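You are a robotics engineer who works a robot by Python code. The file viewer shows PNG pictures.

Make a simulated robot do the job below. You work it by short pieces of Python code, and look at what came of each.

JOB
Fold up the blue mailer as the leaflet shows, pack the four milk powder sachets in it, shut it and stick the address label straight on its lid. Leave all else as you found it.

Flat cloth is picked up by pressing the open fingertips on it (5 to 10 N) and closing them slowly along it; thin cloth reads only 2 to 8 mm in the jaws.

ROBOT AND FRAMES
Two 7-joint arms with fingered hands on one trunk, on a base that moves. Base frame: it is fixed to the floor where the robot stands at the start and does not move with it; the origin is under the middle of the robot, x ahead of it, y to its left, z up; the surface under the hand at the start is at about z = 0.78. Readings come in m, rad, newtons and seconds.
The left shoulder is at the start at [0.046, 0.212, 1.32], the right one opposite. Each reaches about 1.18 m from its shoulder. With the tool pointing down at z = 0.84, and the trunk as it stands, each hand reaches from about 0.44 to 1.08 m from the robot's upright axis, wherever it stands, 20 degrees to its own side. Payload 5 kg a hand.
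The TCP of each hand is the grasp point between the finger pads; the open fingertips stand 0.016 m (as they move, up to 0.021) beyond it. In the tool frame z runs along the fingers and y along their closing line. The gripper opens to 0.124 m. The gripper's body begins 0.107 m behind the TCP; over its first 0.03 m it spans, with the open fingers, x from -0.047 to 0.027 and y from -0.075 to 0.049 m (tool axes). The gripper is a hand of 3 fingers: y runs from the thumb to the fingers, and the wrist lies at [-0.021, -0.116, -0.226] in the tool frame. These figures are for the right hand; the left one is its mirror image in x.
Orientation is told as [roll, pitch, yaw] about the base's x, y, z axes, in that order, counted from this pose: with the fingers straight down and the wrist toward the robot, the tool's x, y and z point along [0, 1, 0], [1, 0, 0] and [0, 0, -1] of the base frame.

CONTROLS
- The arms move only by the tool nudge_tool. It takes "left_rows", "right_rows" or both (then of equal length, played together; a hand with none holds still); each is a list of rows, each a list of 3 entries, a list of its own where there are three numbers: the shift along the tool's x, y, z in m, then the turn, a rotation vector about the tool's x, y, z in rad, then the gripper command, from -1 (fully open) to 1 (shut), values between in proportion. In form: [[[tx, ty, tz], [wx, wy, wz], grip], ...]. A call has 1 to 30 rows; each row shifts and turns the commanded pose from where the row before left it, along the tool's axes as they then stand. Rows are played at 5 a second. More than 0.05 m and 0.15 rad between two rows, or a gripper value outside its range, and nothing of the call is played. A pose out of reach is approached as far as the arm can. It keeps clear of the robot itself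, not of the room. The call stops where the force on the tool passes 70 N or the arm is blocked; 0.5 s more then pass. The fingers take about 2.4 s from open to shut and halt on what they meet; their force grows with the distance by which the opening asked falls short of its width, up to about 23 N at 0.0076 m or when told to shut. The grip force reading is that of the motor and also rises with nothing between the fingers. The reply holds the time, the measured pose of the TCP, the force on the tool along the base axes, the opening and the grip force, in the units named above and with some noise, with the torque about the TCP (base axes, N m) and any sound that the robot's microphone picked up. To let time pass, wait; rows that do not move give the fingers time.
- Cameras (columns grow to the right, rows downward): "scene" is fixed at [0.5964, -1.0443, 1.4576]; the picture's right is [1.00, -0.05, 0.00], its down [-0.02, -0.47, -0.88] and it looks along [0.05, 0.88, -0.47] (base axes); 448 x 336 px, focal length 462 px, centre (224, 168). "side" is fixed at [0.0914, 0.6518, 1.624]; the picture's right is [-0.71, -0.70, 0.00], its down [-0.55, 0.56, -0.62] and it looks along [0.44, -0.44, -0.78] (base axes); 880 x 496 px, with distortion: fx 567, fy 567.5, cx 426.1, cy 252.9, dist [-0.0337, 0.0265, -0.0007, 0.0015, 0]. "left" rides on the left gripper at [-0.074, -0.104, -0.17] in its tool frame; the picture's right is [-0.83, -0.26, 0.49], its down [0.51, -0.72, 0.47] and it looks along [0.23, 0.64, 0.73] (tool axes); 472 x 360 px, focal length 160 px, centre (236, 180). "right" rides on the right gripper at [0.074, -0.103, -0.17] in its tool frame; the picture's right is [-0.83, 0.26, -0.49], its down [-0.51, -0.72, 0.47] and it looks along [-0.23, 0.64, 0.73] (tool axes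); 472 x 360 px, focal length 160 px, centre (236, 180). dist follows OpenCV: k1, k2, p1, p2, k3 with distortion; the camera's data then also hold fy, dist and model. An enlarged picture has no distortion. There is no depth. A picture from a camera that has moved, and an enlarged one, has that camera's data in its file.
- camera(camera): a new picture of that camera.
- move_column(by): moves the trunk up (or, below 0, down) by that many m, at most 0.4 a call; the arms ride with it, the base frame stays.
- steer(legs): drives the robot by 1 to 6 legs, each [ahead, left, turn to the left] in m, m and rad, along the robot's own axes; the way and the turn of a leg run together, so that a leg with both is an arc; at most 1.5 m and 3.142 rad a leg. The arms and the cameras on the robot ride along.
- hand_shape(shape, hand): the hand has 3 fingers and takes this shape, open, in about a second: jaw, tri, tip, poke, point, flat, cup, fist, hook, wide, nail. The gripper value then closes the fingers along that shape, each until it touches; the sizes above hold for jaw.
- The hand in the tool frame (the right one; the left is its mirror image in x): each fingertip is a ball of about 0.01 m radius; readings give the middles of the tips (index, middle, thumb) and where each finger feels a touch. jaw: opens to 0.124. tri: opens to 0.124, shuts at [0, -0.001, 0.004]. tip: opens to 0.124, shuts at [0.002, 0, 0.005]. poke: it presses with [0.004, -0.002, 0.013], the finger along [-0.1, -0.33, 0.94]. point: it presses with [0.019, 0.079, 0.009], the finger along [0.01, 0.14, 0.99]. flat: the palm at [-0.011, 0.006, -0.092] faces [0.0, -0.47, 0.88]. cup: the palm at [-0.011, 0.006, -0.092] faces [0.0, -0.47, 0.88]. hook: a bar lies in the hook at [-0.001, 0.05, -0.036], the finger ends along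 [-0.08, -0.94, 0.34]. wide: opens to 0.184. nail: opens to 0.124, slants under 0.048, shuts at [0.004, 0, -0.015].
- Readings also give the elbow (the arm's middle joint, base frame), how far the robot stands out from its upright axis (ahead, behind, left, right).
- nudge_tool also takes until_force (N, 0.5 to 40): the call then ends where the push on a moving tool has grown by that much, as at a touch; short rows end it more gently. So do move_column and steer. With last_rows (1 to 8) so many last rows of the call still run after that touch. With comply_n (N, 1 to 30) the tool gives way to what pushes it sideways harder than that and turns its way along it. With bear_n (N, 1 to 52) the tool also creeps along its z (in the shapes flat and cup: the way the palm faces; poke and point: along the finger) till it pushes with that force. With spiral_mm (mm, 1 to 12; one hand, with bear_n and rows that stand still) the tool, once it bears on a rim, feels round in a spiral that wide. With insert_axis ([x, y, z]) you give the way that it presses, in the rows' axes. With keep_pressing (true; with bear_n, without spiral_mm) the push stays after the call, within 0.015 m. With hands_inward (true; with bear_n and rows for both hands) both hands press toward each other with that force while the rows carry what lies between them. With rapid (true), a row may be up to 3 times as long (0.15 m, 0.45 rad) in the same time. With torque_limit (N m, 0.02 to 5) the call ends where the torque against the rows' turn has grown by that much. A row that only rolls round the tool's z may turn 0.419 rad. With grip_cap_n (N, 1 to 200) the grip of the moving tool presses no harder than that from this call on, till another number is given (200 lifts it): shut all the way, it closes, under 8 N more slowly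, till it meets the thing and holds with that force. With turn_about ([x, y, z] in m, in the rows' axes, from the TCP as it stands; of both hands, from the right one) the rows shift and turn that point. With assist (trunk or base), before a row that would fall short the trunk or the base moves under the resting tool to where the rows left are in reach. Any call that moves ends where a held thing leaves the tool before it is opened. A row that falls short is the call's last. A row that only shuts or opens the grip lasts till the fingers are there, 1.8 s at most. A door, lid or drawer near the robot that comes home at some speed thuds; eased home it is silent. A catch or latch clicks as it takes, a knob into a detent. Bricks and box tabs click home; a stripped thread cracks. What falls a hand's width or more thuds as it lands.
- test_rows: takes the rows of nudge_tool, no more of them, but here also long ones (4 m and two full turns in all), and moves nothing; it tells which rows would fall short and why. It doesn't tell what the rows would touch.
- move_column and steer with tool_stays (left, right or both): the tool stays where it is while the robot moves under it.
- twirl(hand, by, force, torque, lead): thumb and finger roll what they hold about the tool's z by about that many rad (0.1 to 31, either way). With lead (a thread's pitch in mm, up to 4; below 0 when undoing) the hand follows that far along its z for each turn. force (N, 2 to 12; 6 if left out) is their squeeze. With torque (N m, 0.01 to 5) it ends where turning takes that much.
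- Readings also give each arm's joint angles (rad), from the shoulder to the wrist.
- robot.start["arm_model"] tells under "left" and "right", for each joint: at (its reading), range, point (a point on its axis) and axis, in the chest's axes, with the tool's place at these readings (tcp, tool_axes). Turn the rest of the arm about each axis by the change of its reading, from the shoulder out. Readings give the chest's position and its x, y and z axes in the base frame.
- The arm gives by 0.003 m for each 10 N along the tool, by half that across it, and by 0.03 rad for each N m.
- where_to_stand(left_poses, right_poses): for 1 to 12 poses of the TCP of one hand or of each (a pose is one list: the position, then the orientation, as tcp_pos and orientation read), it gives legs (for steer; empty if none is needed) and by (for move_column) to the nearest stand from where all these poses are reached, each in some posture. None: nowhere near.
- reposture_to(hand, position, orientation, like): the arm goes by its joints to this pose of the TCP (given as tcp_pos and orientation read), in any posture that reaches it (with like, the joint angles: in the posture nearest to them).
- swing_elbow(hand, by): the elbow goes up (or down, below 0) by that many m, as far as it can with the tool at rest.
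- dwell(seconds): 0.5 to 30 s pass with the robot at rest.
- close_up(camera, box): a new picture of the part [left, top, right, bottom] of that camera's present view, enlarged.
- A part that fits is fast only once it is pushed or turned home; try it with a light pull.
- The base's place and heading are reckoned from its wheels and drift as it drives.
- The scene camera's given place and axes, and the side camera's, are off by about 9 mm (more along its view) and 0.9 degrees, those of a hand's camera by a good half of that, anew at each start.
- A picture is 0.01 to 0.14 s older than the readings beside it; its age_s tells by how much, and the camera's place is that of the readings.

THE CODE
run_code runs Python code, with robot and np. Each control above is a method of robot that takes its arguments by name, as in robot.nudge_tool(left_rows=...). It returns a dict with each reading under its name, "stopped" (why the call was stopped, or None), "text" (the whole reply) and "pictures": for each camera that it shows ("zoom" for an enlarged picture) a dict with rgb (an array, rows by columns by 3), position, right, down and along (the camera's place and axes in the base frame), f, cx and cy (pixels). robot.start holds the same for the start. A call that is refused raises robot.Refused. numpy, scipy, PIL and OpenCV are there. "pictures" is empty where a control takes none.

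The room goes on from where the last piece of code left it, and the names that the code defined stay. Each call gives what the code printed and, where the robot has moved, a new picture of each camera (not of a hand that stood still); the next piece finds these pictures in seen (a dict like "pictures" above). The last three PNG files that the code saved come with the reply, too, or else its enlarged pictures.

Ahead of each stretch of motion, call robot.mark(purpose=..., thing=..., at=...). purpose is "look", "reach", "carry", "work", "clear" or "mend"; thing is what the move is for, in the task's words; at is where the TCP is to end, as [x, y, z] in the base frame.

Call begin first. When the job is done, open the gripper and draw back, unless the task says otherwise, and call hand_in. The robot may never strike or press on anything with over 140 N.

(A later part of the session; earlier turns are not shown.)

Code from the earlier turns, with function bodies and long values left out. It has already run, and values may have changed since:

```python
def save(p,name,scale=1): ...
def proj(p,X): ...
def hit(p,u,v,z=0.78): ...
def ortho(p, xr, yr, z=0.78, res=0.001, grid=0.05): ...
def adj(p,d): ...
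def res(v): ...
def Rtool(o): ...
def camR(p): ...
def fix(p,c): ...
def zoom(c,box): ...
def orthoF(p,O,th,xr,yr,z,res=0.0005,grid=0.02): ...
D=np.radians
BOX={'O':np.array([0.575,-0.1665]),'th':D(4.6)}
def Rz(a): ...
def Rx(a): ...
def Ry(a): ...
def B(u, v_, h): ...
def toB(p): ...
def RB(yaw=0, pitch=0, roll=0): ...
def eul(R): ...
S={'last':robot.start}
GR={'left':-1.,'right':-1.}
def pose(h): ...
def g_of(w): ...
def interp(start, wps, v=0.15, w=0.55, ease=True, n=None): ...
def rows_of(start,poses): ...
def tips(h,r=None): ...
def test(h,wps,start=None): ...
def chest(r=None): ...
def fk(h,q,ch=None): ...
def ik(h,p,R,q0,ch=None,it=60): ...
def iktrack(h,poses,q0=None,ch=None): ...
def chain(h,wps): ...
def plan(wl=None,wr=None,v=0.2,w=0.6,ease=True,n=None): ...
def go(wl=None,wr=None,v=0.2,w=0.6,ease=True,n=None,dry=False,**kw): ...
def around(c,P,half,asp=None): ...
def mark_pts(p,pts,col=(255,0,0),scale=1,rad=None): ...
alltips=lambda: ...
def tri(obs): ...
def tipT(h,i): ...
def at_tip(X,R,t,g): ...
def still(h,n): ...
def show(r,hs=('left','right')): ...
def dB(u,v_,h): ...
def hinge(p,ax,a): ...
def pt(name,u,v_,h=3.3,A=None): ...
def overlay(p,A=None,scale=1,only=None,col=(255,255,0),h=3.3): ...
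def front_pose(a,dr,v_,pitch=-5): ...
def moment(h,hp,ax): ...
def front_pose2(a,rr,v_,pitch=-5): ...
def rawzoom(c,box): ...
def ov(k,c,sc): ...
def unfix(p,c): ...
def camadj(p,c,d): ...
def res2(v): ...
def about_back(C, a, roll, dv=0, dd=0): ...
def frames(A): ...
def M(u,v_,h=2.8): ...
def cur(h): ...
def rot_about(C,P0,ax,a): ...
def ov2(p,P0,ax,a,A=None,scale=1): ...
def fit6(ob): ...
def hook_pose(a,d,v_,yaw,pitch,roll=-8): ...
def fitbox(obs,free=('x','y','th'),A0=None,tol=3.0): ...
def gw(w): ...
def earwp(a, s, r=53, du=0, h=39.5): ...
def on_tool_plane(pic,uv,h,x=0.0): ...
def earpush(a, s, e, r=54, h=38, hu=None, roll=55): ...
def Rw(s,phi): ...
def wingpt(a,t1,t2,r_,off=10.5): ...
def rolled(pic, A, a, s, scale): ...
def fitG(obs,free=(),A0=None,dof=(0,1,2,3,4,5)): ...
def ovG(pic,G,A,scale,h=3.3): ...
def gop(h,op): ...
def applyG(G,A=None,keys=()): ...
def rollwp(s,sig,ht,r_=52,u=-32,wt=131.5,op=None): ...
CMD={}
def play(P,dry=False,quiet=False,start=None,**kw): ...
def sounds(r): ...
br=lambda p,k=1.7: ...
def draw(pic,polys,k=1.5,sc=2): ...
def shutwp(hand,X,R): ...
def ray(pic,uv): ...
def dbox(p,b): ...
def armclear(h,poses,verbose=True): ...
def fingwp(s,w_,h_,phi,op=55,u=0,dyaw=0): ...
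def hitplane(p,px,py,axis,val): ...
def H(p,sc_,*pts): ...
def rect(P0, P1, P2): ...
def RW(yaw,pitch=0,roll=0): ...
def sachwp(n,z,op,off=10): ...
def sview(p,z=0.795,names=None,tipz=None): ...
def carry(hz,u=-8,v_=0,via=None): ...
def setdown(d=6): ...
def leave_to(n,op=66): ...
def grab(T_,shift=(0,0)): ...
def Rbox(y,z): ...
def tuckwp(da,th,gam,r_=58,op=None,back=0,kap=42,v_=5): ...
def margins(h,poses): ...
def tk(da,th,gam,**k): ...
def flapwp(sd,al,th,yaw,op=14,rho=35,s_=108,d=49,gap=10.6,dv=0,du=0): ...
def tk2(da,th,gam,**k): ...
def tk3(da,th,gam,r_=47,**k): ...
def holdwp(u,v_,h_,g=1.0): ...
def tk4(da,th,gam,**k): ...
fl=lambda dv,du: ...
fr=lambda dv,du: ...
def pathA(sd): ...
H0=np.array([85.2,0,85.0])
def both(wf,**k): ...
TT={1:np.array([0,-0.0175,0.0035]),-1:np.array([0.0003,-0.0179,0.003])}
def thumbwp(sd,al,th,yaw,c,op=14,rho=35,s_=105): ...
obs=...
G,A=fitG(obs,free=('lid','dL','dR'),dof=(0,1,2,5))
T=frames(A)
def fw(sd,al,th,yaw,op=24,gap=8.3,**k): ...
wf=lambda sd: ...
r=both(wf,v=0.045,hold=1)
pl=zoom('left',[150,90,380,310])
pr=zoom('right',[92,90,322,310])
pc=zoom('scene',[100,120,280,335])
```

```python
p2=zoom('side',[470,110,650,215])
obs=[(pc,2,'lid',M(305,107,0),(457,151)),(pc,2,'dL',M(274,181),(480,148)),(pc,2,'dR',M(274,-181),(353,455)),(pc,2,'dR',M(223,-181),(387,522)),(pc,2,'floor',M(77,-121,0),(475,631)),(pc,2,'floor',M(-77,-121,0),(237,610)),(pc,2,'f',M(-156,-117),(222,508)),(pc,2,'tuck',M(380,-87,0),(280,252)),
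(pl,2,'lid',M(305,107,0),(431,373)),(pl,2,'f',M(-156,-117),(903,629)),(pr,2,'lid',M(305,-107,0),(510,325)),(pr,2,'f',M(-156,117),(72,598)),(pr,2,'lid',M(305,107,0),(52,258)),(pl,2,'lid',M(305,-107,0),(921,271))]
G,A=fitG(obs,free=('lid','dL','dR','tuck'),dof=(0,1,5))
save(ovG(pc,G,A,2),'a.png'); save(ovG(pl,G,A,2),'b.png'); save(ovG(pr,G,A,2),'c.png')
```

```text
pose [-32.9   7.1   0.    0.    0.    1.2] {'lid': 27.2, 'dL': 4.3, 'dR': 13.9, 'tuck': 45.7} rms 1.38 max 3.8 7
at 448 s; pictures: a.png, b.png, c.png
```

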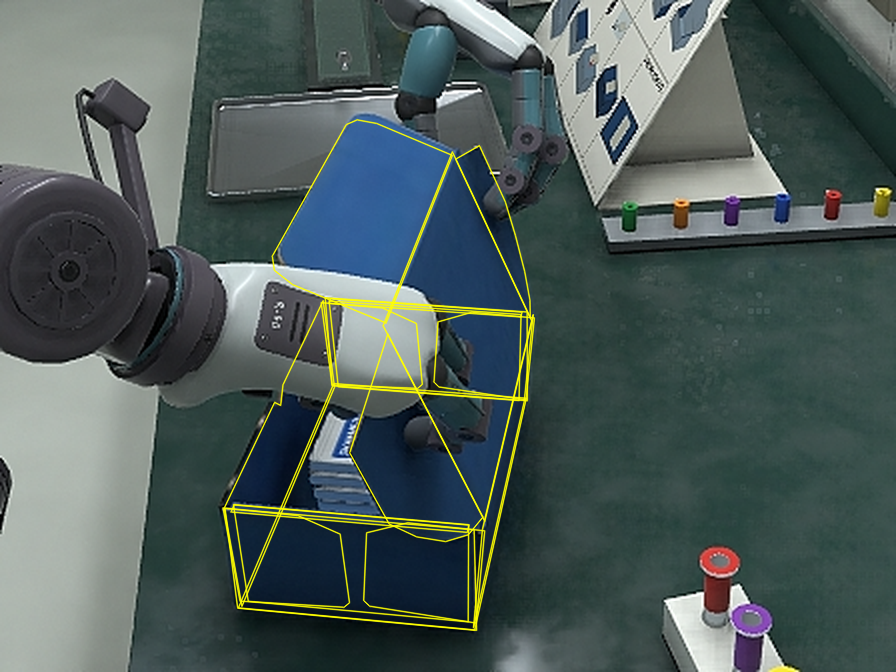

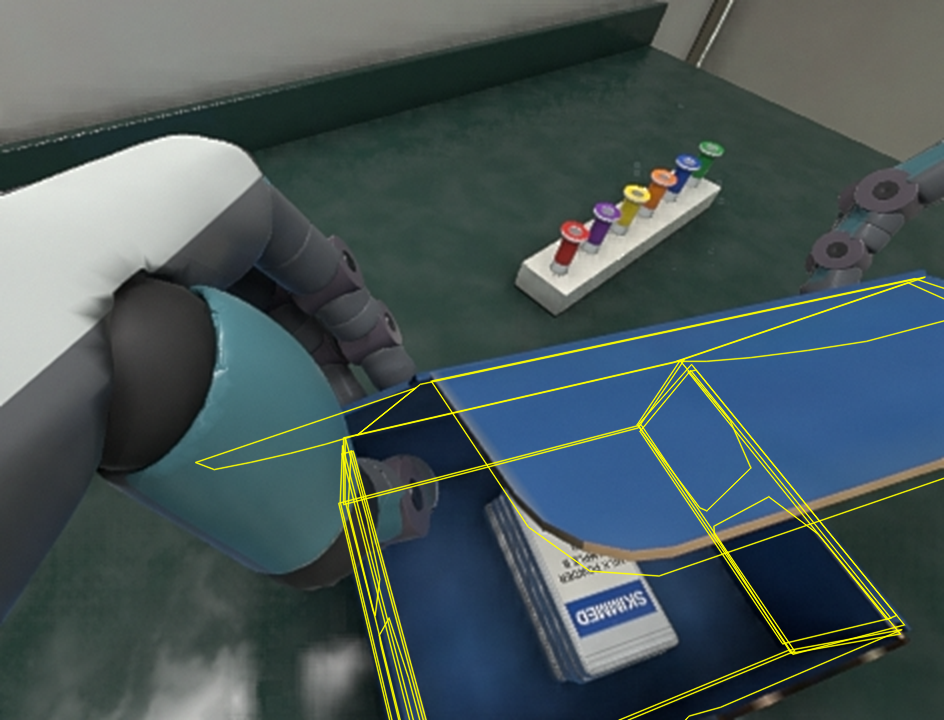

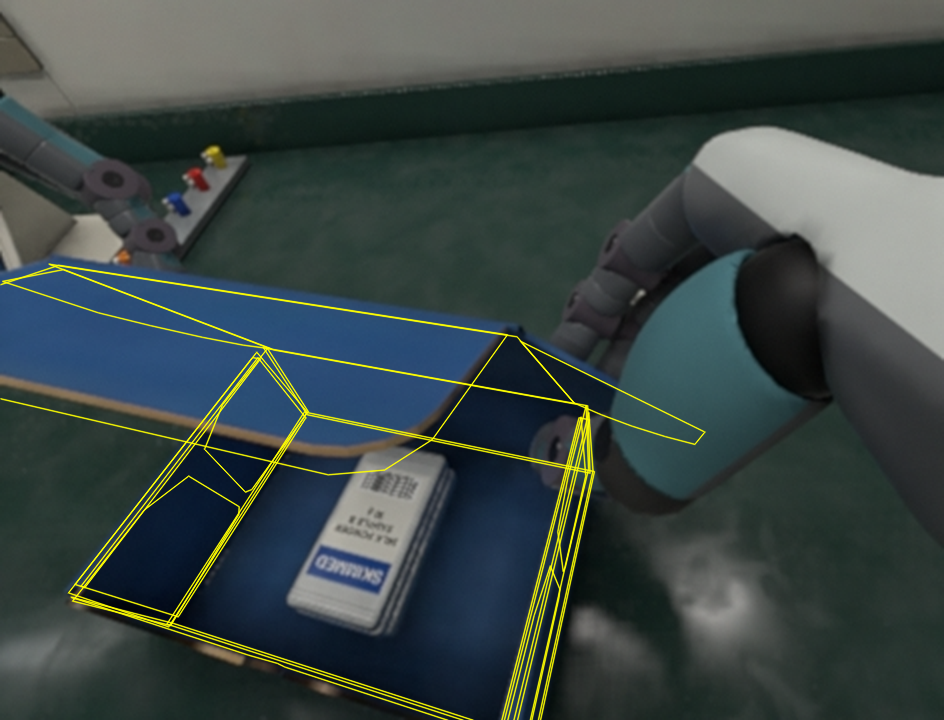

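```python
applyG(G,A,('lid','tuck','dL','dR')); print(BOX); show(S['last']); H0=np.array([84.5,0,85.0])
print(S['last']['left_joint angles'],S['last']['right_joint angles'])
def fpt(sd,al,th,s_,d,gap=0):
    l=np.array([-np.cos(D(al)),0,np.sin(D(al))]); m=np.array([-np.sin(D(al)),0,-np.cos(D(al))]); vv=np.array([0,sd,0.])
    n=np.sin(D(th))*vv-np.cos(D(th))*m
    return H0+s_*l+109.5*vv+d*(np.cos(D(th))*vv+np.sin(D(th))*m)+gap*n
def pinwp(sd,al,th,yaw,rho,op=None,d=58,s_=102,sh=(0,0)):
    R=RB(sd*yaw,0,-sd*rho); X=fpt(sd,al,th,s_,d)+np.r_[sh,0]
    return (B(*X),R,1.0 if op is None else g_of(op/1000))
def idxwp(sd,al,th,yaw,rho,op,d,s_=106,gap=9.5,sh=(0,0)):
    R=RB(sd*yaw,0,-sd*rho); X=fpt(sd,al,th,s_,d,gap)+np.r_[sh,0]
    return (B(*X)-R@np.array([-8.5*sd,op/2+9.4,4.8])/1000,R,g_of(op/1000))
for rho in (40,58):
  for sd,h in((1,'left'),(-1,'right')):
    sh=(40,40)
    w=[pinwp(sd,77,9,15,rho,25),pinwp(sd,78,30,28,rho,sh=(10,10)),pinwp(sd,82,64,42,rho,sh=sh),idxwp(sd,82,96,35,rho,28,46,sh=sh),idxwp(sd,45,96,10,rho,28,42,sh=sh)]
    print(rho,h); margins(h,w)
```

```text
{'O': array([ 0.52689741, -0.2396498 ]), 'th': np.float64(-0.16320893367592723)}
t 448.4 stopped: None
  left box [ 37.2 115.3 182.1] ori [-34.9   0.5 -10.7] F(box) [ 0.6 -0.1 -0.2] w 0.0256 gf 0.1 idx [ 59.4 105.4 182.4] thumb [ 13.7 114.9 179.9]
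    touch [None, [51.1, 123.2, 166.0], None]
  right box [  30.7 -130.   181.9] ori [ 35.    0.1 -10.8] F(box) [0.7 0.1 0.5] w 0.0252 gf 0.1 idx [  52.3 -120.3  182.7] thumb [   7.6 -128.2  180.4]
    touch [[45.4, -117.7, 179.4], None, None]
[1.852, 0.475, -2.194, 2.009, 0.279, -0.602, 2.407] [-0.164, 1.529, -0.155, 2.101, 0.929, -0.316, 1.258]
40 left
   [ 53. 167. 182.] q [ 1.73  0.6  -2.09  2.07  0.18 -0.81  2.55] min margin 0.45 3 err 0.0001 elbow [0.43 0.46 1.33] wrist [0.47 0.07 1.12]
   [ 45. 170. 179.] q [ 1.66  0.56 -2.04  2.12  0.18 -1.11  2.67] min margin 0.33 6 err 0.0001 elbow [0.44 0.44 1.3 ] wrist [0.44 0.04 1.12]
   [ 59. 175. 179.] q [ 1.61  0.49 -1.98  2.1   0.24 -1.36  2.79] min margin 0.21 6 err 0.0001 elbow [0.45 0.41 1.28] wrist [ 0.43 -0.    1.12]
   [ 39. 149. 182.] q [ 1.62  0.49 -2.    2.13  0.22 -1.3   2.74] min margin 0.26 6 err 0.0 elbow [0.45 0.41 1.28] wrist [ 0.42 -0.    1.12]
   [ -5. 160. 128.] q [ 1.64  0.62 -2.14  2.1   0.   -0.8   2.59] min margin 0.41 3 err 0.0 elbow [0.42 0.46 1.29] wrist [0.43 0.08 1.07]
40 right
   [  53. -167.  182.] q [-0.1   1.64 -0.34  2.09  0.11 -0.27  2.31] min margin 0.43 3 err 0.0002 elbow [ 0.06 -0.69  1.37] wrist [ 0.38 -0.51  1.12]
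   [  45. -150.  179.] q [ 0.02  1.55 -0.43  2.21  0.08 -0.6   2.4 ] min margin 0.31 3 err 0.0 elbow [ 0.05 -0.69  1.33] wrist [ 0.36 -0.45  1.12]
   [ 59. -95. 179.] q [ 0.15  1.19 -0.41  2.28  0.13 -1.08  2.2 ] min margin 0.23 3 err 0.0 elbow [ 0.04 -0.65  1.17] wrist [ 0.37 -0.35  1.12]
   [ 39. -69. 182.] q [ 0.15  1.22 -0.43  2.32  0.15 -1.    2.15] min margin 0.2 3 err 0.0 elbow [ 0.04 -0.65  1.18] wrist [ 0.36 -0.35  1.12]
   [ -5. -80. 128.] q [ 0.03  1.41 -0.48  2.18  0.18 -0.41  2.  ] min margin 0.33 3 err 0.0 elbow [ 0.04 -0.68  1.26] wrist [ 0.35 -0.43  1.07]
58 left
   [ 53. 167. 182.] q [ 1.43  0.74 -1.86  2.02 -0.19 -0.62  2.75] min margin 0.25 6 err 0.0001 elbow [0.37 0.51 1.22] wrist [0.47 0.11 1.06]
   [ 45. 170. 179.] q [ 1.34  0.7  -1.82  2.1  -0.21 -0.95  2.8 ] min margin 0.21 6 err 0.0001 elbow [0.37 0.49 1.19] wrist [0.42 0.08 1.06]
   [ 59. 175. 179.] q [ 1.28  0.62 -1.77  2.1  -0.19 -1.25  2.85] min margin 0.16 6 err 0.0001 elbow [0.38 0.46 1.16] wrist [0.41 0.03 1.06]
   [ 39. 148. 179.] q [ 1.3   0.62 -1.79  2.12 -0.21 -1.16  2.82] min margin 0.19 6 err 0.0 elbow [0.38 0.46 1.17] wrist [0.4  0.03 1.06]
   [ -5. 159. 125.] q [ 1.32  0.76 -1.89  2.03 -0.38 -0.56  2.8 ] min margin 0.2 6 err 0.0001 elbow [0.35 0.52 1.19] wrist [0.43 0.12 1.01]
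58 right
   [  53. -167.  182.] q [-0.47  1.36  0.11  1.98  0.68  0.    1.69] min margin 0.53 3 err 0.0 elbow [-0.01 -0.68  1.26] wrist [ 0.36 -0.55  1.06]
   [  45. -150.  179.] q [-0.36  0.96  0.19  2.12  0.53 -0.39  1.62] min margin 0.39 3 err 0.0 elbow [-0.09 -0.61  1.11] wrist [ 0.33 -0.49  1.06]
   [ 59. -95. 179.] q [-0.16  0.58  0.12  2.23  0.18 -0.77  1.67] min margin 0.28 3 err 0.0 elbow [-0.09 -0.48  0.97] wrist [ 0.34 -0.38  1.06]
   [ 39. -68. 179.] q [-0.19  0.65  0.08  2.25  0.26 -0.7   1.64] min margin 0.26 3 err 0.0 elbow [-0.09 -0.5   1.  ] wrist [ 0.33 -0.38  1.06]
   [ -5. -79. 125.] q [-0.28  1.18 -0.13  2.06  0.69 -0.09  1.46] min margin 0.46 3 err 0.0 elbow [-0.03 -0.65  1.18] wrist [ 0.33 -0.47  1.01]
at 448 s; pictures: none, as the robot has not moved
```

```python
TH={1:4,-1:13}; RHO=45
wf=lambda sd:[(0.5*(pose('left' if sd>0 else 'right')[0]+pinwp(sd,77,TH[sd],TH[sd]+6,RHO)[0])+dB(4,0,0),RB(sd*(TH[sd]+6)/2,0,-sd*40),GR['left']),pinwp(sd,77,TH[sd],TH[sd]+6,RHO,24)]
CMD['left']=None; CMD['right']=None
robot.mark(purpose='mend',thing='dust flaps of the lid',at=wf(1)[-1][0].tolist())
r=both(wf,n=7); sounds(r)
pl=zoom('left',[150,90,380,310]); save(br(pl,1.4),'b.png',2)
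pr=zoom('right',[92,90,322,310]); save(br(pr,1.4),'c.png',2)
pc=zoom('scene',[100,120,280,335]); save(pc,'a.png',2)
```

```text
t 451.1 stopped: None
  left box [ 56.7 165.3 182.9] ori [-45.1  -0.2   0.5] F(box) [-0.1 -0.1 -0.3] w 0.0248 gf 0.0 idx [ 80.4 160.1 185.1] thumb [ 33.9 159.9 180.6]
  right box [  48.6 -165.5  180.1] ori [ 44.7  -0.2 -28.2] F(box) [-0.6 -0.3  1.6] w 0.0253 gf 0.2 idx [  72.1 -162.5  182.5] thumb [  27.1 -156.7  178.7]
at 451 s; pictures: scene, right, left, side, b.png, c.png, a.png
```

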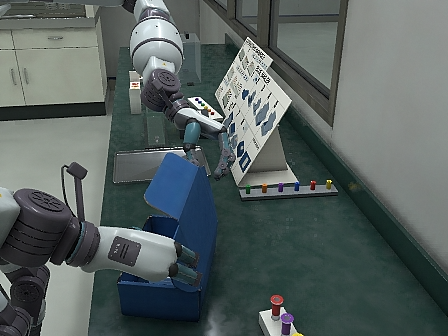

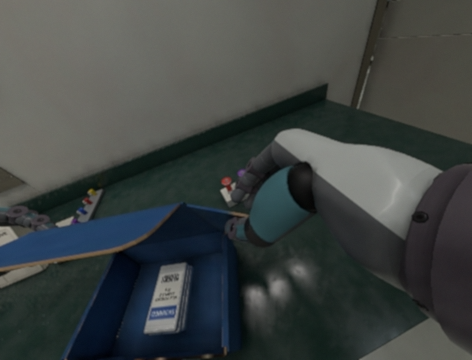

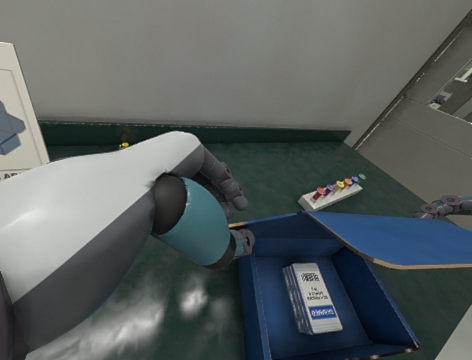

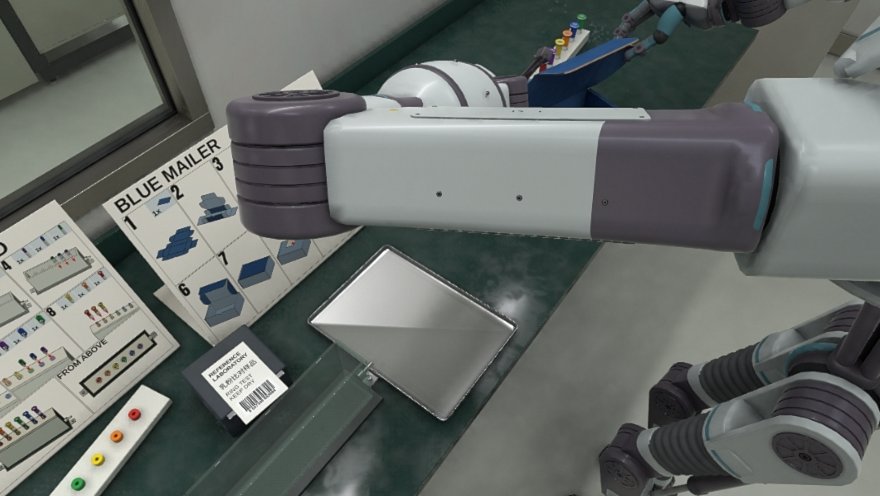

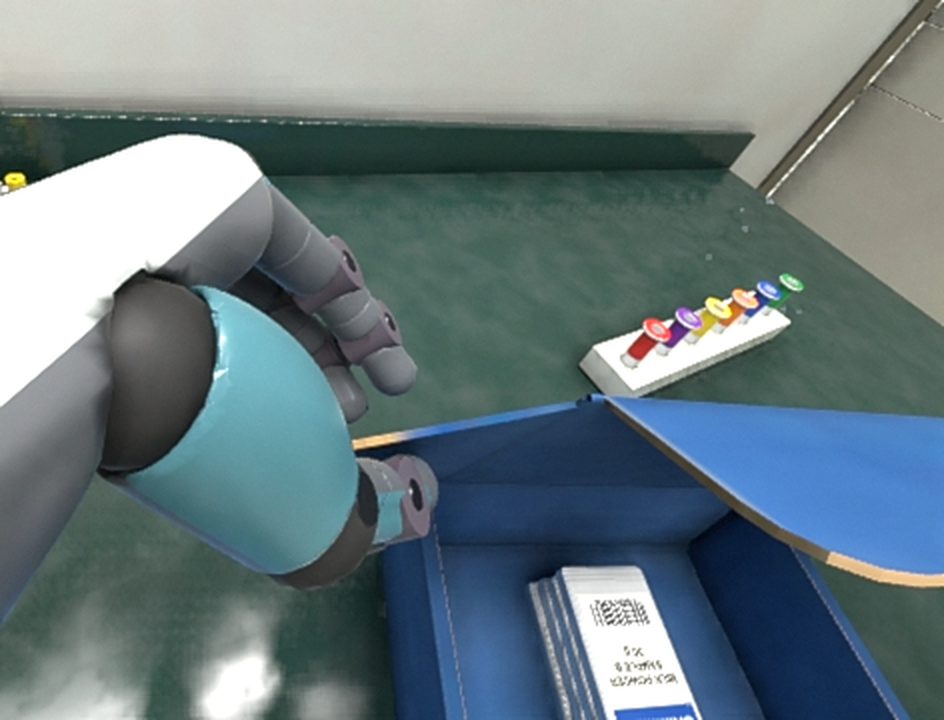

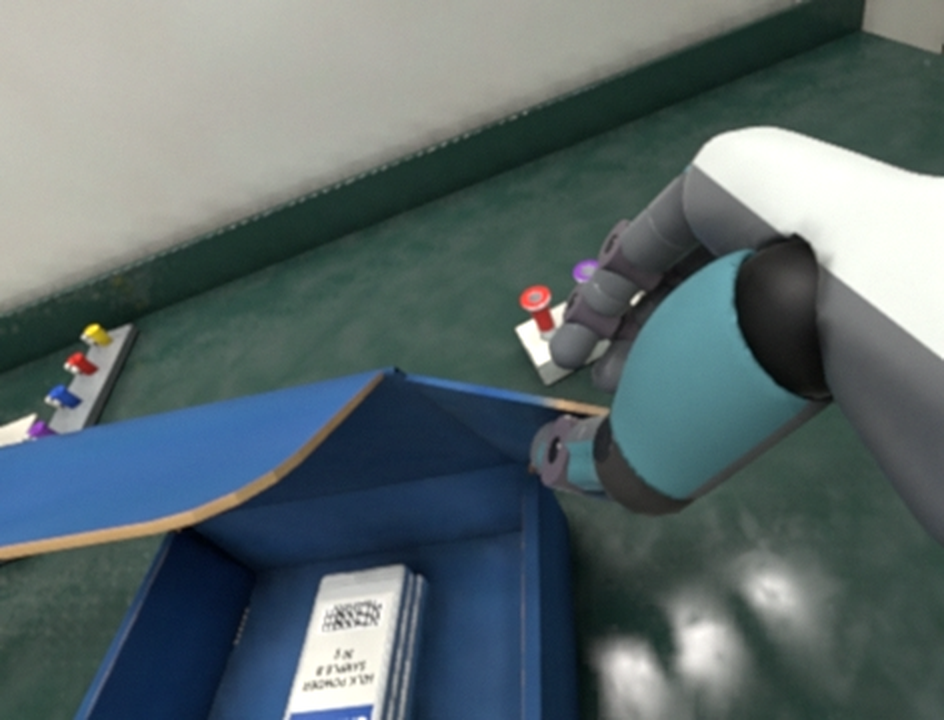

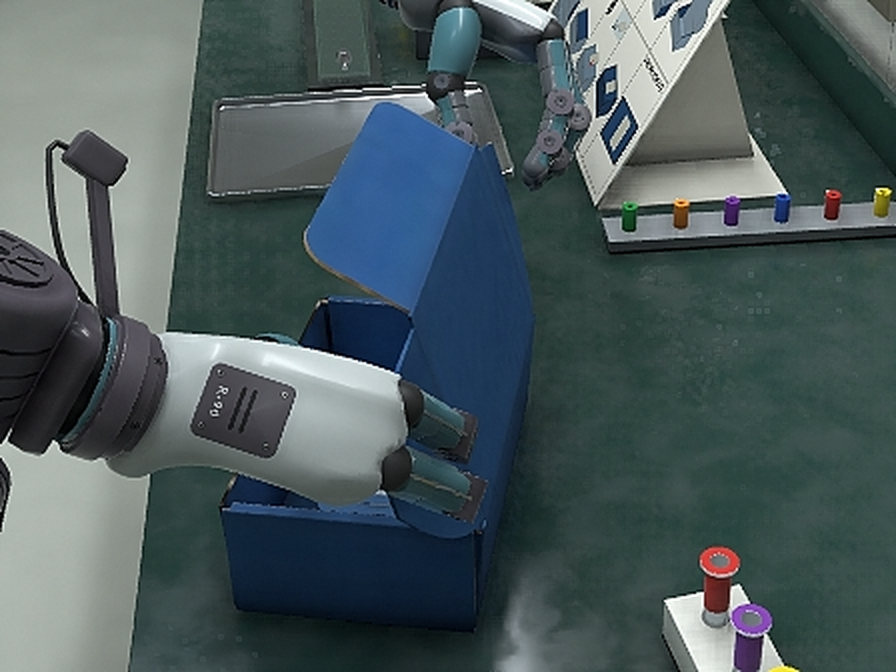

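```python
robot.mark(purpose='work',thing='dust flaps of the lid',at=pinwp(1,77,30,30,RHO)[0].tolist())
P={}
for sd,h in((1,'left'),(-1,'right')):
    C=CMD[h]; X=(C[0]+dB(-2,0,0),C[1],1.0)
    P[h]=[(X[0],X[1],g_of(0.012)),X,X,X]
r=play(P,start=dict(CMD),grip_cap_n=15)
if not r['stopped'] and r['left_finger_force']>8 and r['right_finger_force']>8:
    r=both(lambda sd:[pinwp(sd,75,20,26,RHO,d=57),pinwp(sd,77,32,32,RHO,d=56)],n=7,hold=1); sounds(r); print(r['left_wrist_torque'],r['right_wrist_torque'])
pl=zoom('left',[150,90,380,310]); save(br(pl,1.4),'b.png',2)
pr=zoom('right',[92,90,322,310]); save(br(pr,1.4),'c.png',2)
pc=zoom('scene',[100,120,280,335]); save(pc,'a.png',2)
```

```text
t 453.1 stopped: None
  left box [ 54.7 165.7 182.4] ori [-45.1  -0.2   0.5] F(box) [ 0.7 -1.4  0.9] w 0.0031 gf 14.6 idx [ 61.3 158.6 185.1] thumb [ 43.3 161.3 180.4]
    touch [[54.5, 156.5, 183.8], [55.7, 173.5, 166.0], [51.0, 162.6, 181.4]]
  right box [  46.9 -165.9  182.5] ori [ 44.7  -0.4 -28.2] F(box) [-0.2  2.7  1.8] w 0.0013 gf 15.2 idx [  55.5 -160.1  184.8] thumb [  36.4 -160.3  180.1]
    touch [[48.9, -159.4, 184.7], [47.4, -174.1, 166.6], [43.5, -162.4, 181.2]]
   {'left_mean force': [0.37, -1.62, 0.53], 'right_mean force': [0.08, 1.5, 0.74]}
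t 454.9 stopped: None
  left box [ 31.4 157.3 179.3] ori [-45.5  -0.3  22.7] F(box) [-0.9  5.3  2.5] w 0.0029 gf 15.0 idx [ 40.1 153.3 182. ] thumb [ 22.5 148.9 177.3]
    touch [[33.7, 149.0, 180.5], [28.8, 165.0, 162.5], [28.8, 153.4, 178.7]]
  right box [  33.8 -158.8  177.5] ori [ 45.2  -0.4 -41.4] F(box) [-0.3 -2.6  0.3] w 0.0026 gf 15.0 idx [  43.4 -154.7  181.4] thumb [  25.4 -151.1  175.4]
    touch [[38.1, -152.7, 179.9], [33.2, -166.0, 161.8], [32.1, -155.7, 175.6]]
[-0.08, -0.05, 0.0] [-0.04, -0.05, 0.01]
at 455 s; pictures: scene, right, left, side, b.png, c.png, a.png
```

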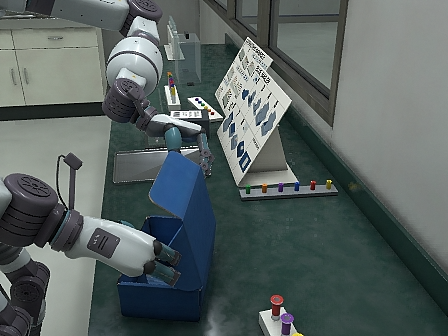

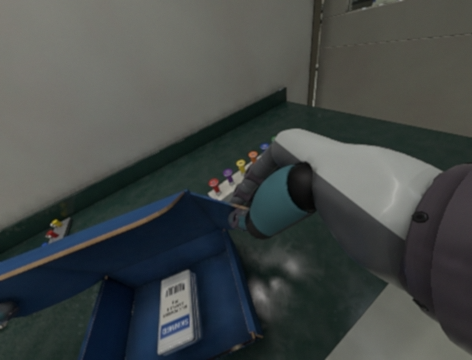

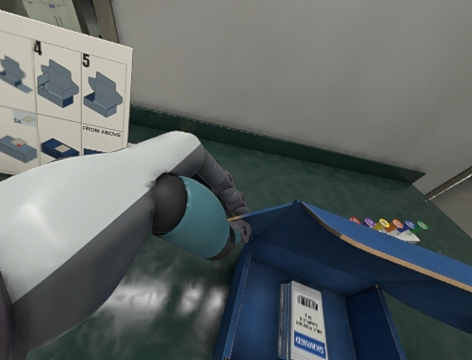

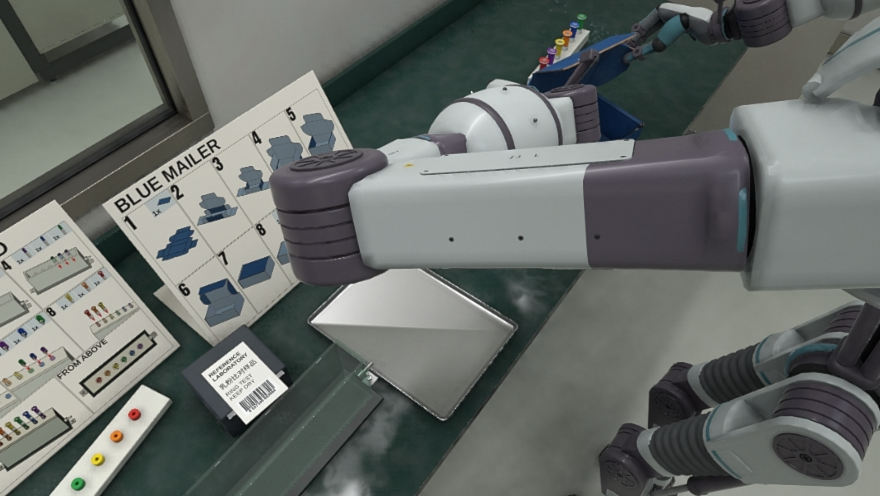

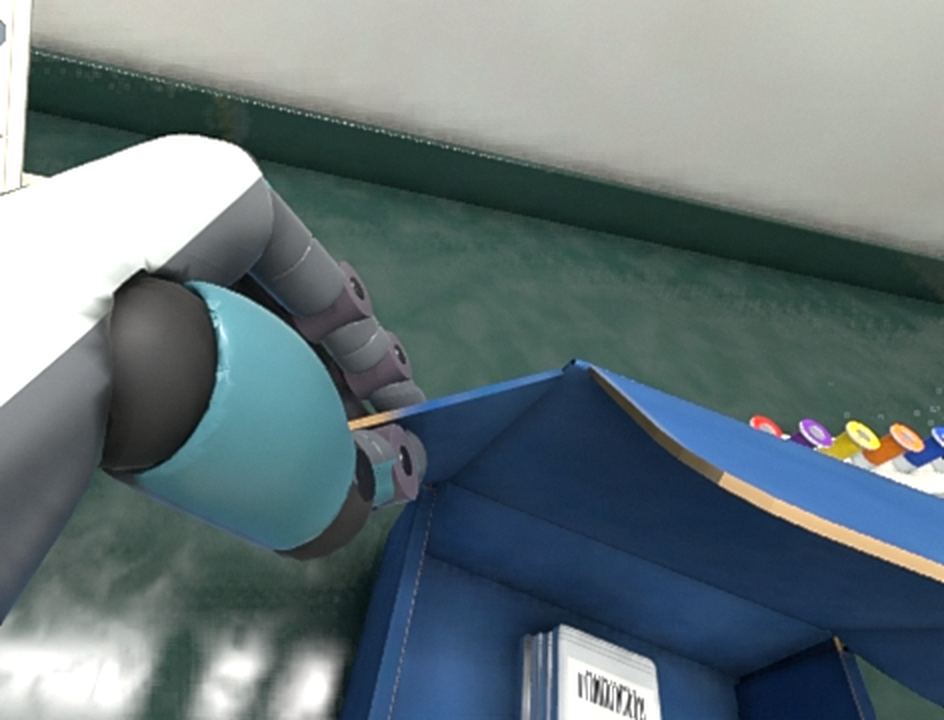

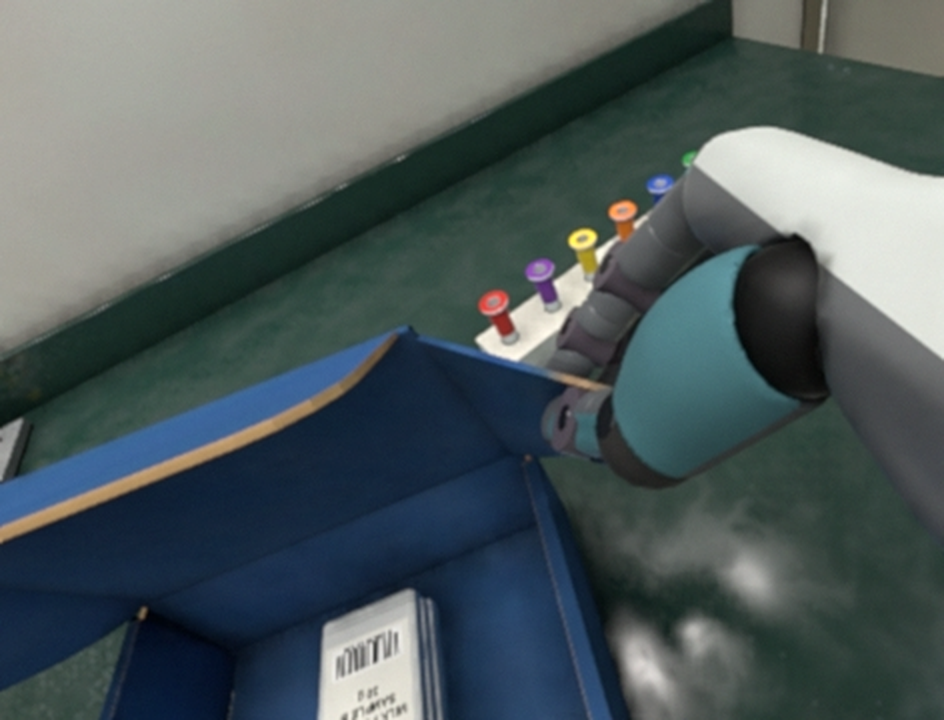

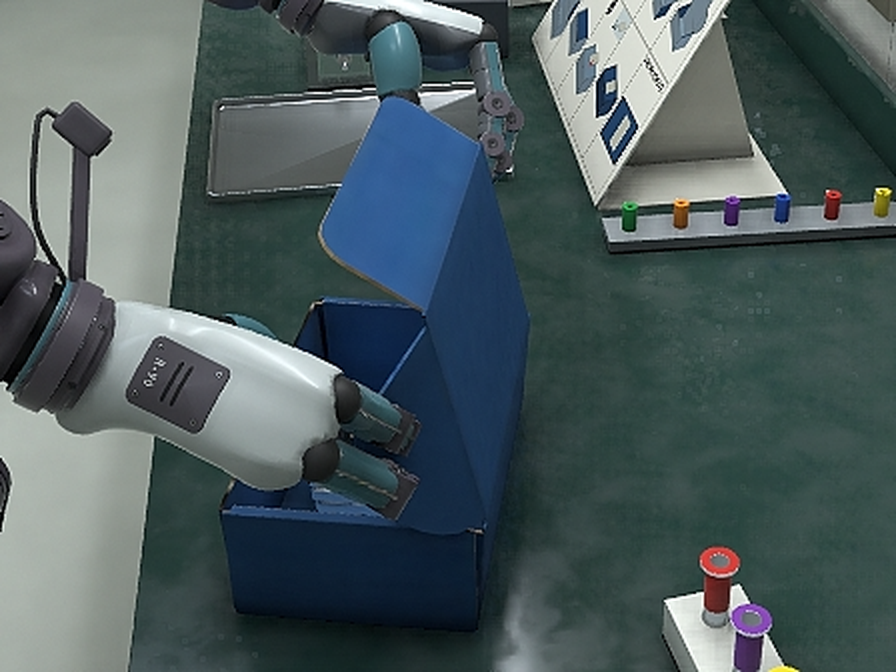

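```python
sh=(40,36)
wf=lambda sd:[pinwp(sd,80,50,40,RHO,d=55.5,sh=(20,18)),pinwp(sd,82,70,46,RHO,d=55,sh=sh)]
margins('left',wf(1)); margins('right',wf(-1))
print(robot.test_rows(left_rows=rows_of(CMD['left'],wf(1)),right_rows=rows_of(CMD['right'],wf(-1)))['text'].split('\n')[0])
robot.mark(purpose='work',thing='dust flaps of the lid',at=wf(1)[-1][0].tolist())
r=both(wf,n=12,hold=1); sounds(r); print(r['left_wrist_torque'],r['right_wrist_torque'])
pl=zoom('left',[150,90,420,350]); save(br(pl,1.4),'b.png',2)
pr=zoom('right',[52,90,322,350]); save(br(pr,1.4),'c.png',2)
pc=zoom('scene',[100,120,280,335]); save(pc,'a.png',2)
```

```text
[ 45. 163. 178.] q [ 1.41  0.56 -1.83  2.13  0.08 -1.35  2.7 ] min margin 0.31 6 err 0.0 elbow [0.41 0.44 1.21] wrist [0.41 0.01 1.1 ]
   [ 59. 164. 179.] q [ 1.4   0.51 -1.8   2.09  0.1  -1.45  2.74] min margin 0.27 6 err 0.0 elbow [0.42 0.42 1.2 ] wrist [ 0.41 -0.02  1.1 ]
   [  45. -127.  178.] q [ 0.08  1.4  -0.49  2.27 -0.03 -0.87  2.53] min margin 0.24 3 err 0.0 elbow [ 0.04 -0.68  1.26] wrist [ 0.34 -0.4   1.1 ]
   [ 59. -92. 179.] q [ 0.19  1.2  -0.51  2.29  0.   -1.09  2.4 ] min margin 0.23 3 err 0.0 elbow [ 0.05 -0.65  1.17] wrist [ 0.36 -0.34  1.1 ]
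every row is in reach
t 457.7 stopped: None
  left box [ 58.3 166.3 179.3] ori [-45.1   0.   37. ] F(box) [-1.1  5.8  2. ] w 0.0015 gf 15.2 idx [ 69.  165.5 181.9] thumb [ 52.2 154.4 178.5]
    touch [[67.1, 160.4, 181.4], [52.0, 168.0, 167.1], [54.7, 161.9, 178.2]]
  right box [ 57.5 -95.3 178.9] ori [ 45.1  -0.1 -56.1] F(box) [ 0.6 -6.7  0.3] w 0.0013 gf 14.9 idx [ 72.  -97.2 182.2] thumb [ 53.2 -84.9 177. ]
    touch [[70.0, -90.4, 182.0], [57.9, -95.1, 164.4], [53.6, -91.3, 179.8]]
[-0.05, -0.03, 0.17] [0.01, -0.02, -0.29]
at 458 s; pictures: scene, right, left, side, b.png, c.png, a.png
```

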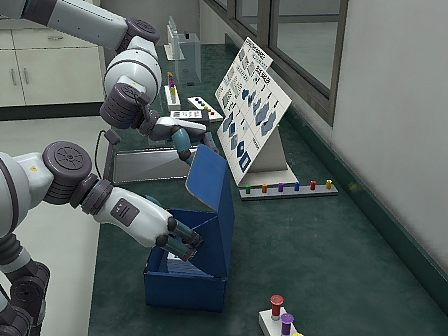

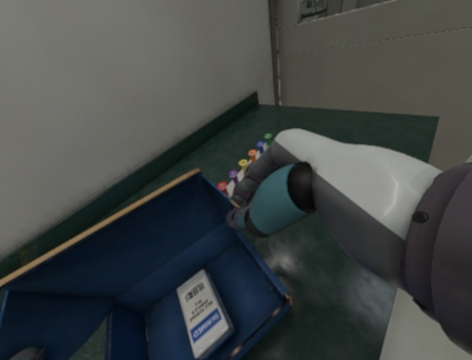

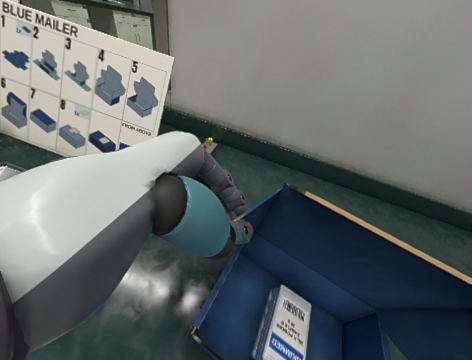

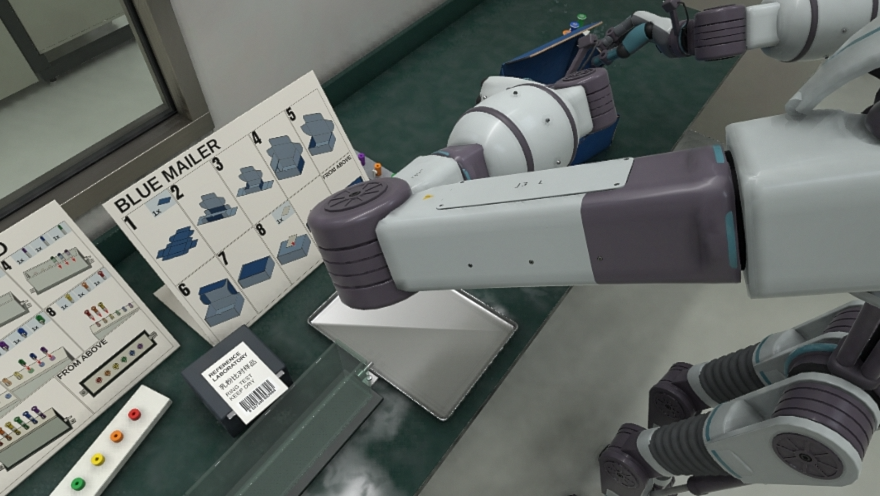

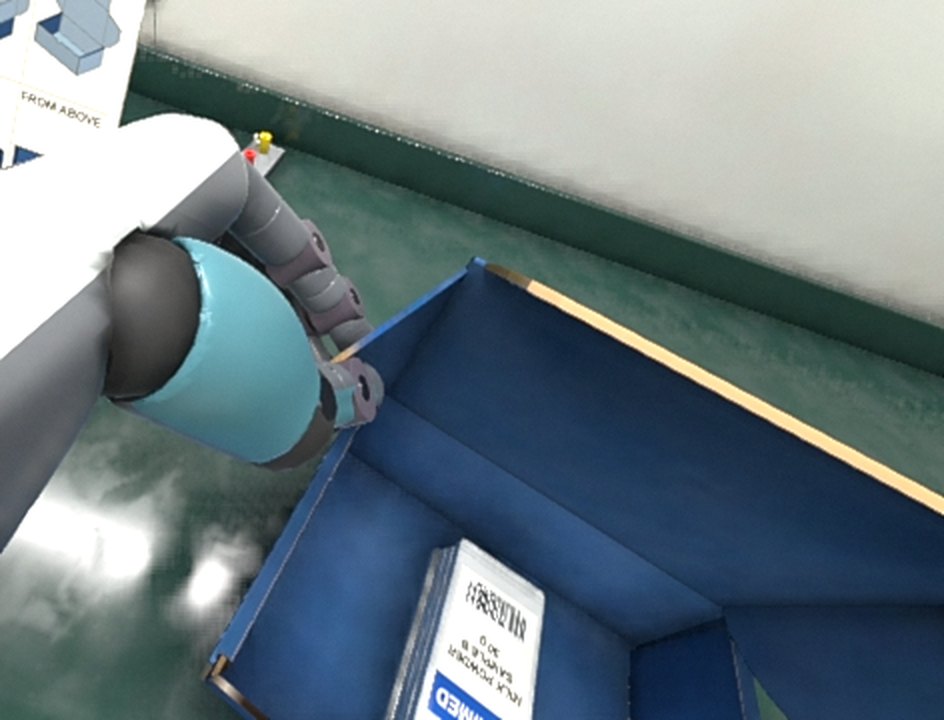

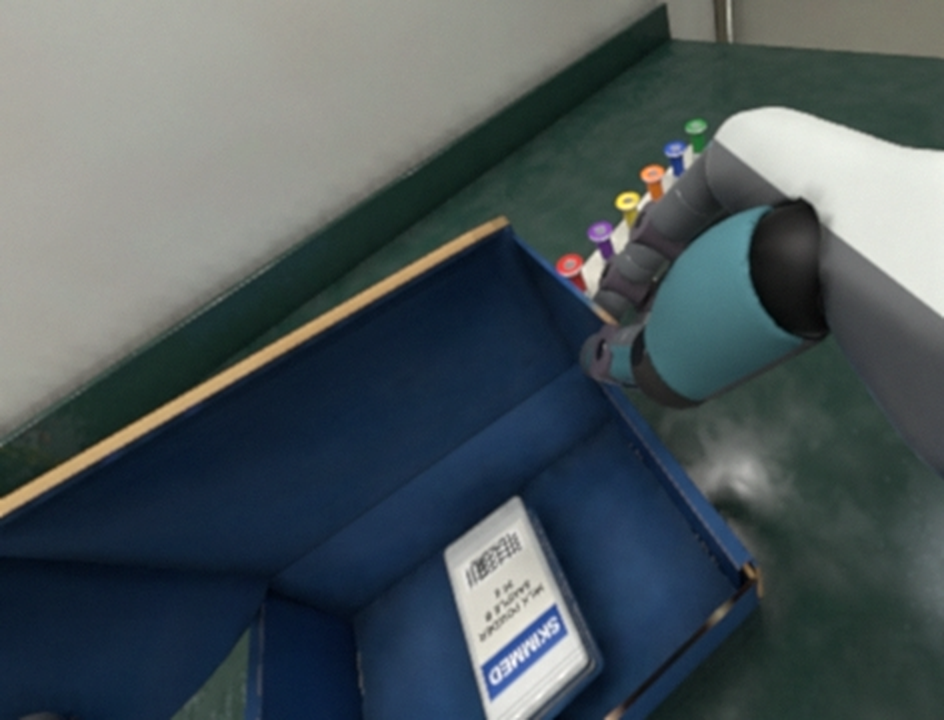

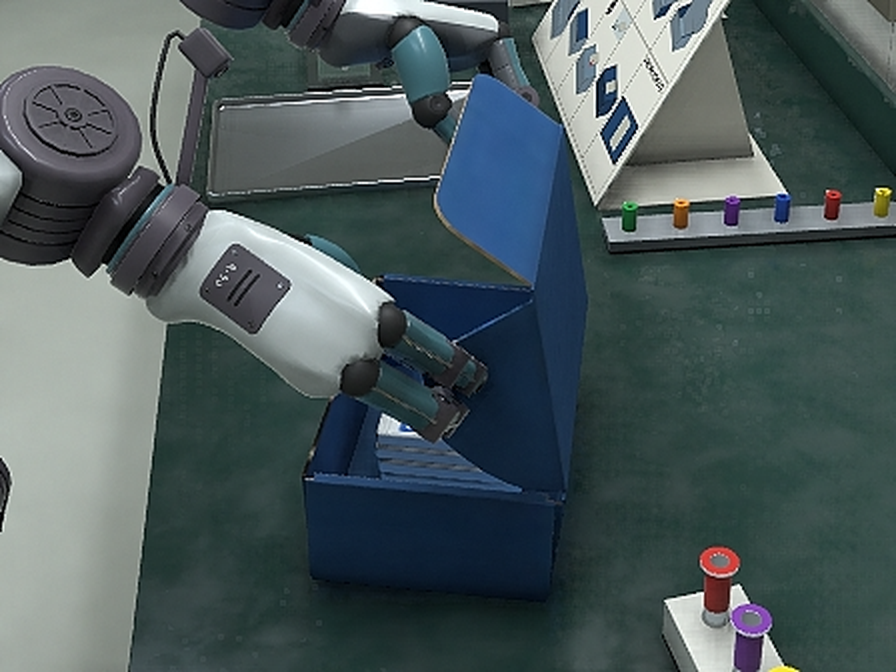

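```python
obs=[(pc,2,'lid',M(305,107,0),(563,124)),(pc,2,'lid',M(305,-107,0),(532,287)),(pc,2,'floor',M(77,-121,0),(548,601)),(pc,2,'floor',M(-77,-121,0),(311,578)),(pc,2,'f',M(-156,-117),(305,478)),(pc,2,'tuck',M(380,-87,0),(436,200)),(pc,2,'b',M(157,-117,0),(565,497)),
(pl,2,'f',M(-156,117),(208,678)),(pl,2,'lid',M(157,-109),(722,607)),(pl,2,'lid',M(305,107),(478,263)),(pl,2,'dL',M(274,181,1.15),(332,361)),(pr,2,'f',M(-156,-117),(757,570)),(pr,2,'lid',M(157,109),(272,576)),(pr,2,'dR',M(274,-181,1.15),(617,326)),(pr,2,'dR',M(299,-109,1.15),(513,233))]
G,A=fitG(obs,free=('lid','dL','dR','tuck','b'),dof=(0,1,2,5),A0={'dL':68,'dR':68})
save(ovG(pc,G,A,2),'a.png'); save(ovG(pl,G,A,2),'b.png'); save(ovG(pr,G,A,2),'c.png')
T=frames(A); Gi=np.linalg.inv(G)
for h,nm,sd in(('left','dL',1),('right','dR',-1)):
    p,R=pose(h)
    for t in S['last'][h+'_touch']:
        X=np.linalg.inv(G@T[nm])@np.r_[toB(p+R@np.array(t)),1]; print(h,'s',round(X[0]-157.8,1),'d',round(abs(X[1])-109.5,1),'off',round(X[2],1))
```

```text
pose [39.  29.2  2.4  0.   0.   1.9] {'lid': 12.6, 'dL': 63.2, 'dR': 74.0, 'tuck': 49.3, 'b': 84.7} rms 2.76 max 9.6 13
left s 101.6 d 43.9 off 1.1
left s 89.4 d 62.3 off 1.3
left s 100.1 d 56.0 off 5.0
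right s 103.0 d 45.6 off 3.5
right s 87.1 d 60.6 off 3.4
right s 102.9 d 61.7 off 7.7
at 458 s; pictures: a.png, b.png, c.png
```

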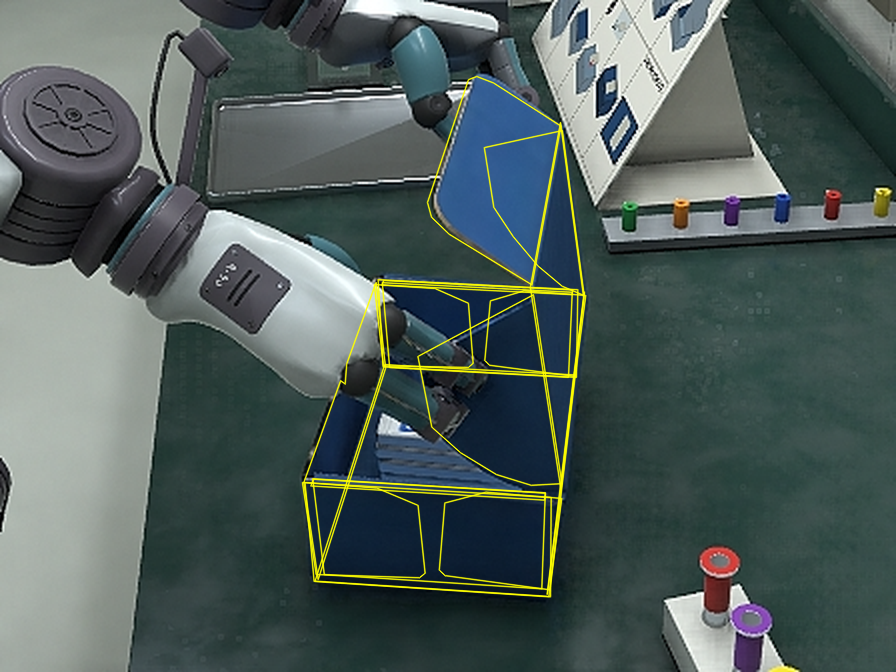

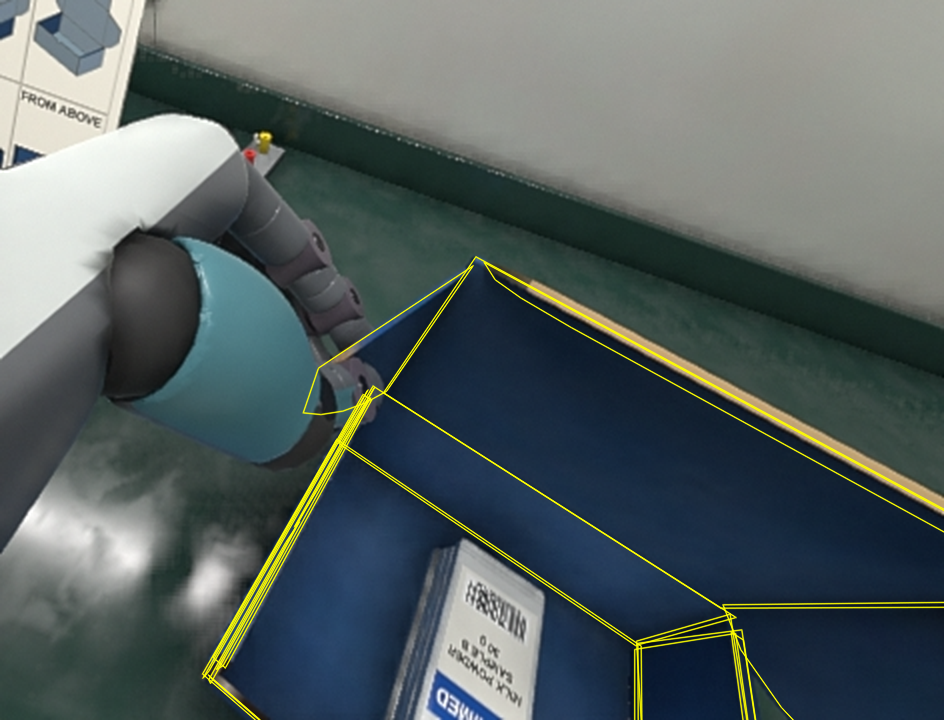

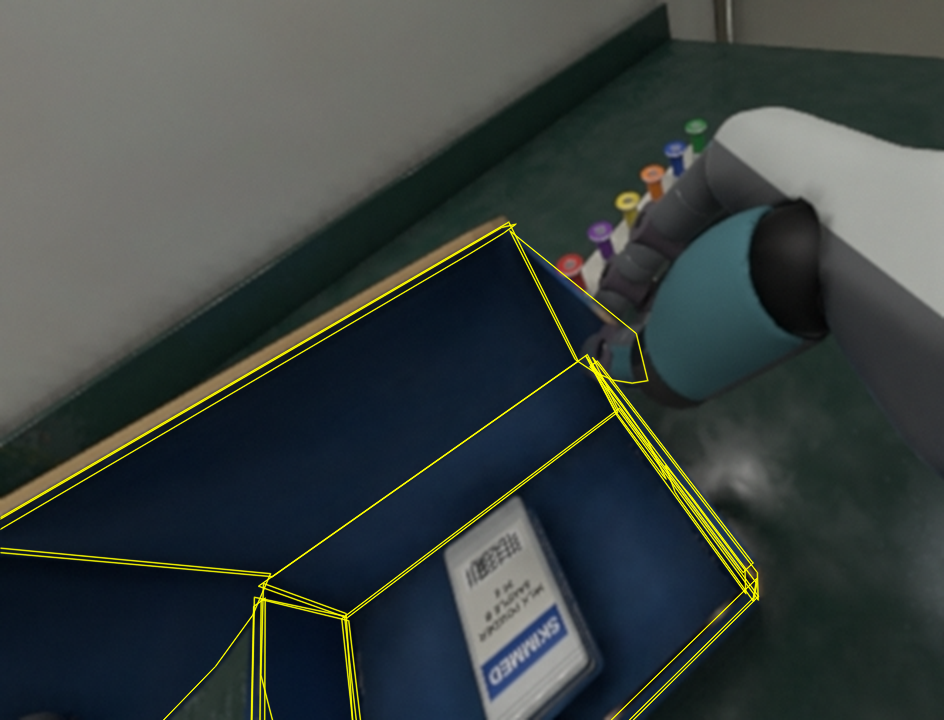

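```python
obs2=[o for o in obs if not (o[2] in('dL','dR') and abs(o[3][1])>150)]
G,A=fitG(obs2,free=('lid','tuck','b'),dof=(0,1,2,5),A0={'dL':68,'dR':68})
T=frames(A)
for h,sd in(('left',1),('right',-1)):
    p,R=pose(h)
    for t in S['last'][h+'_touch']:
        X=np.linalg.inv(G@T['lid'])@np.r_[toB(p+R@np.array(t)),1]; a=abs(X[1])-109.5; b=X[2]-2
        print(h,'s',round(X[0]-157.8,1),'d',round(np.hypot(a,b),1),'theta',round(np.degrees(np.arctan2(b,a)),1))
print((G@T['lid']@np.r_[M(157,0,1.15),1]).round(1))
```

```text
pose [38.8 29.5  2.   0.   0.   1.9] {'lid': 13.4, 'tuck': 48.2, 'b': 84.5} rms 1.88 max 4.9 3
left s 102.5 d 42.9 theta 61.7
left s 90.4 d 61.4 theta 62.4
left s 101.1 d 55.1 theta 66.1
right s 103.8 d 44.5 theta 75.1
right s 88.1 d 59.6 theta 74.7
right s 103.9 d 60.7 theta 78.8
[123.7  32.3  85.2   1. ]
at 458 s; pictures: none, as the robot has not moved
```

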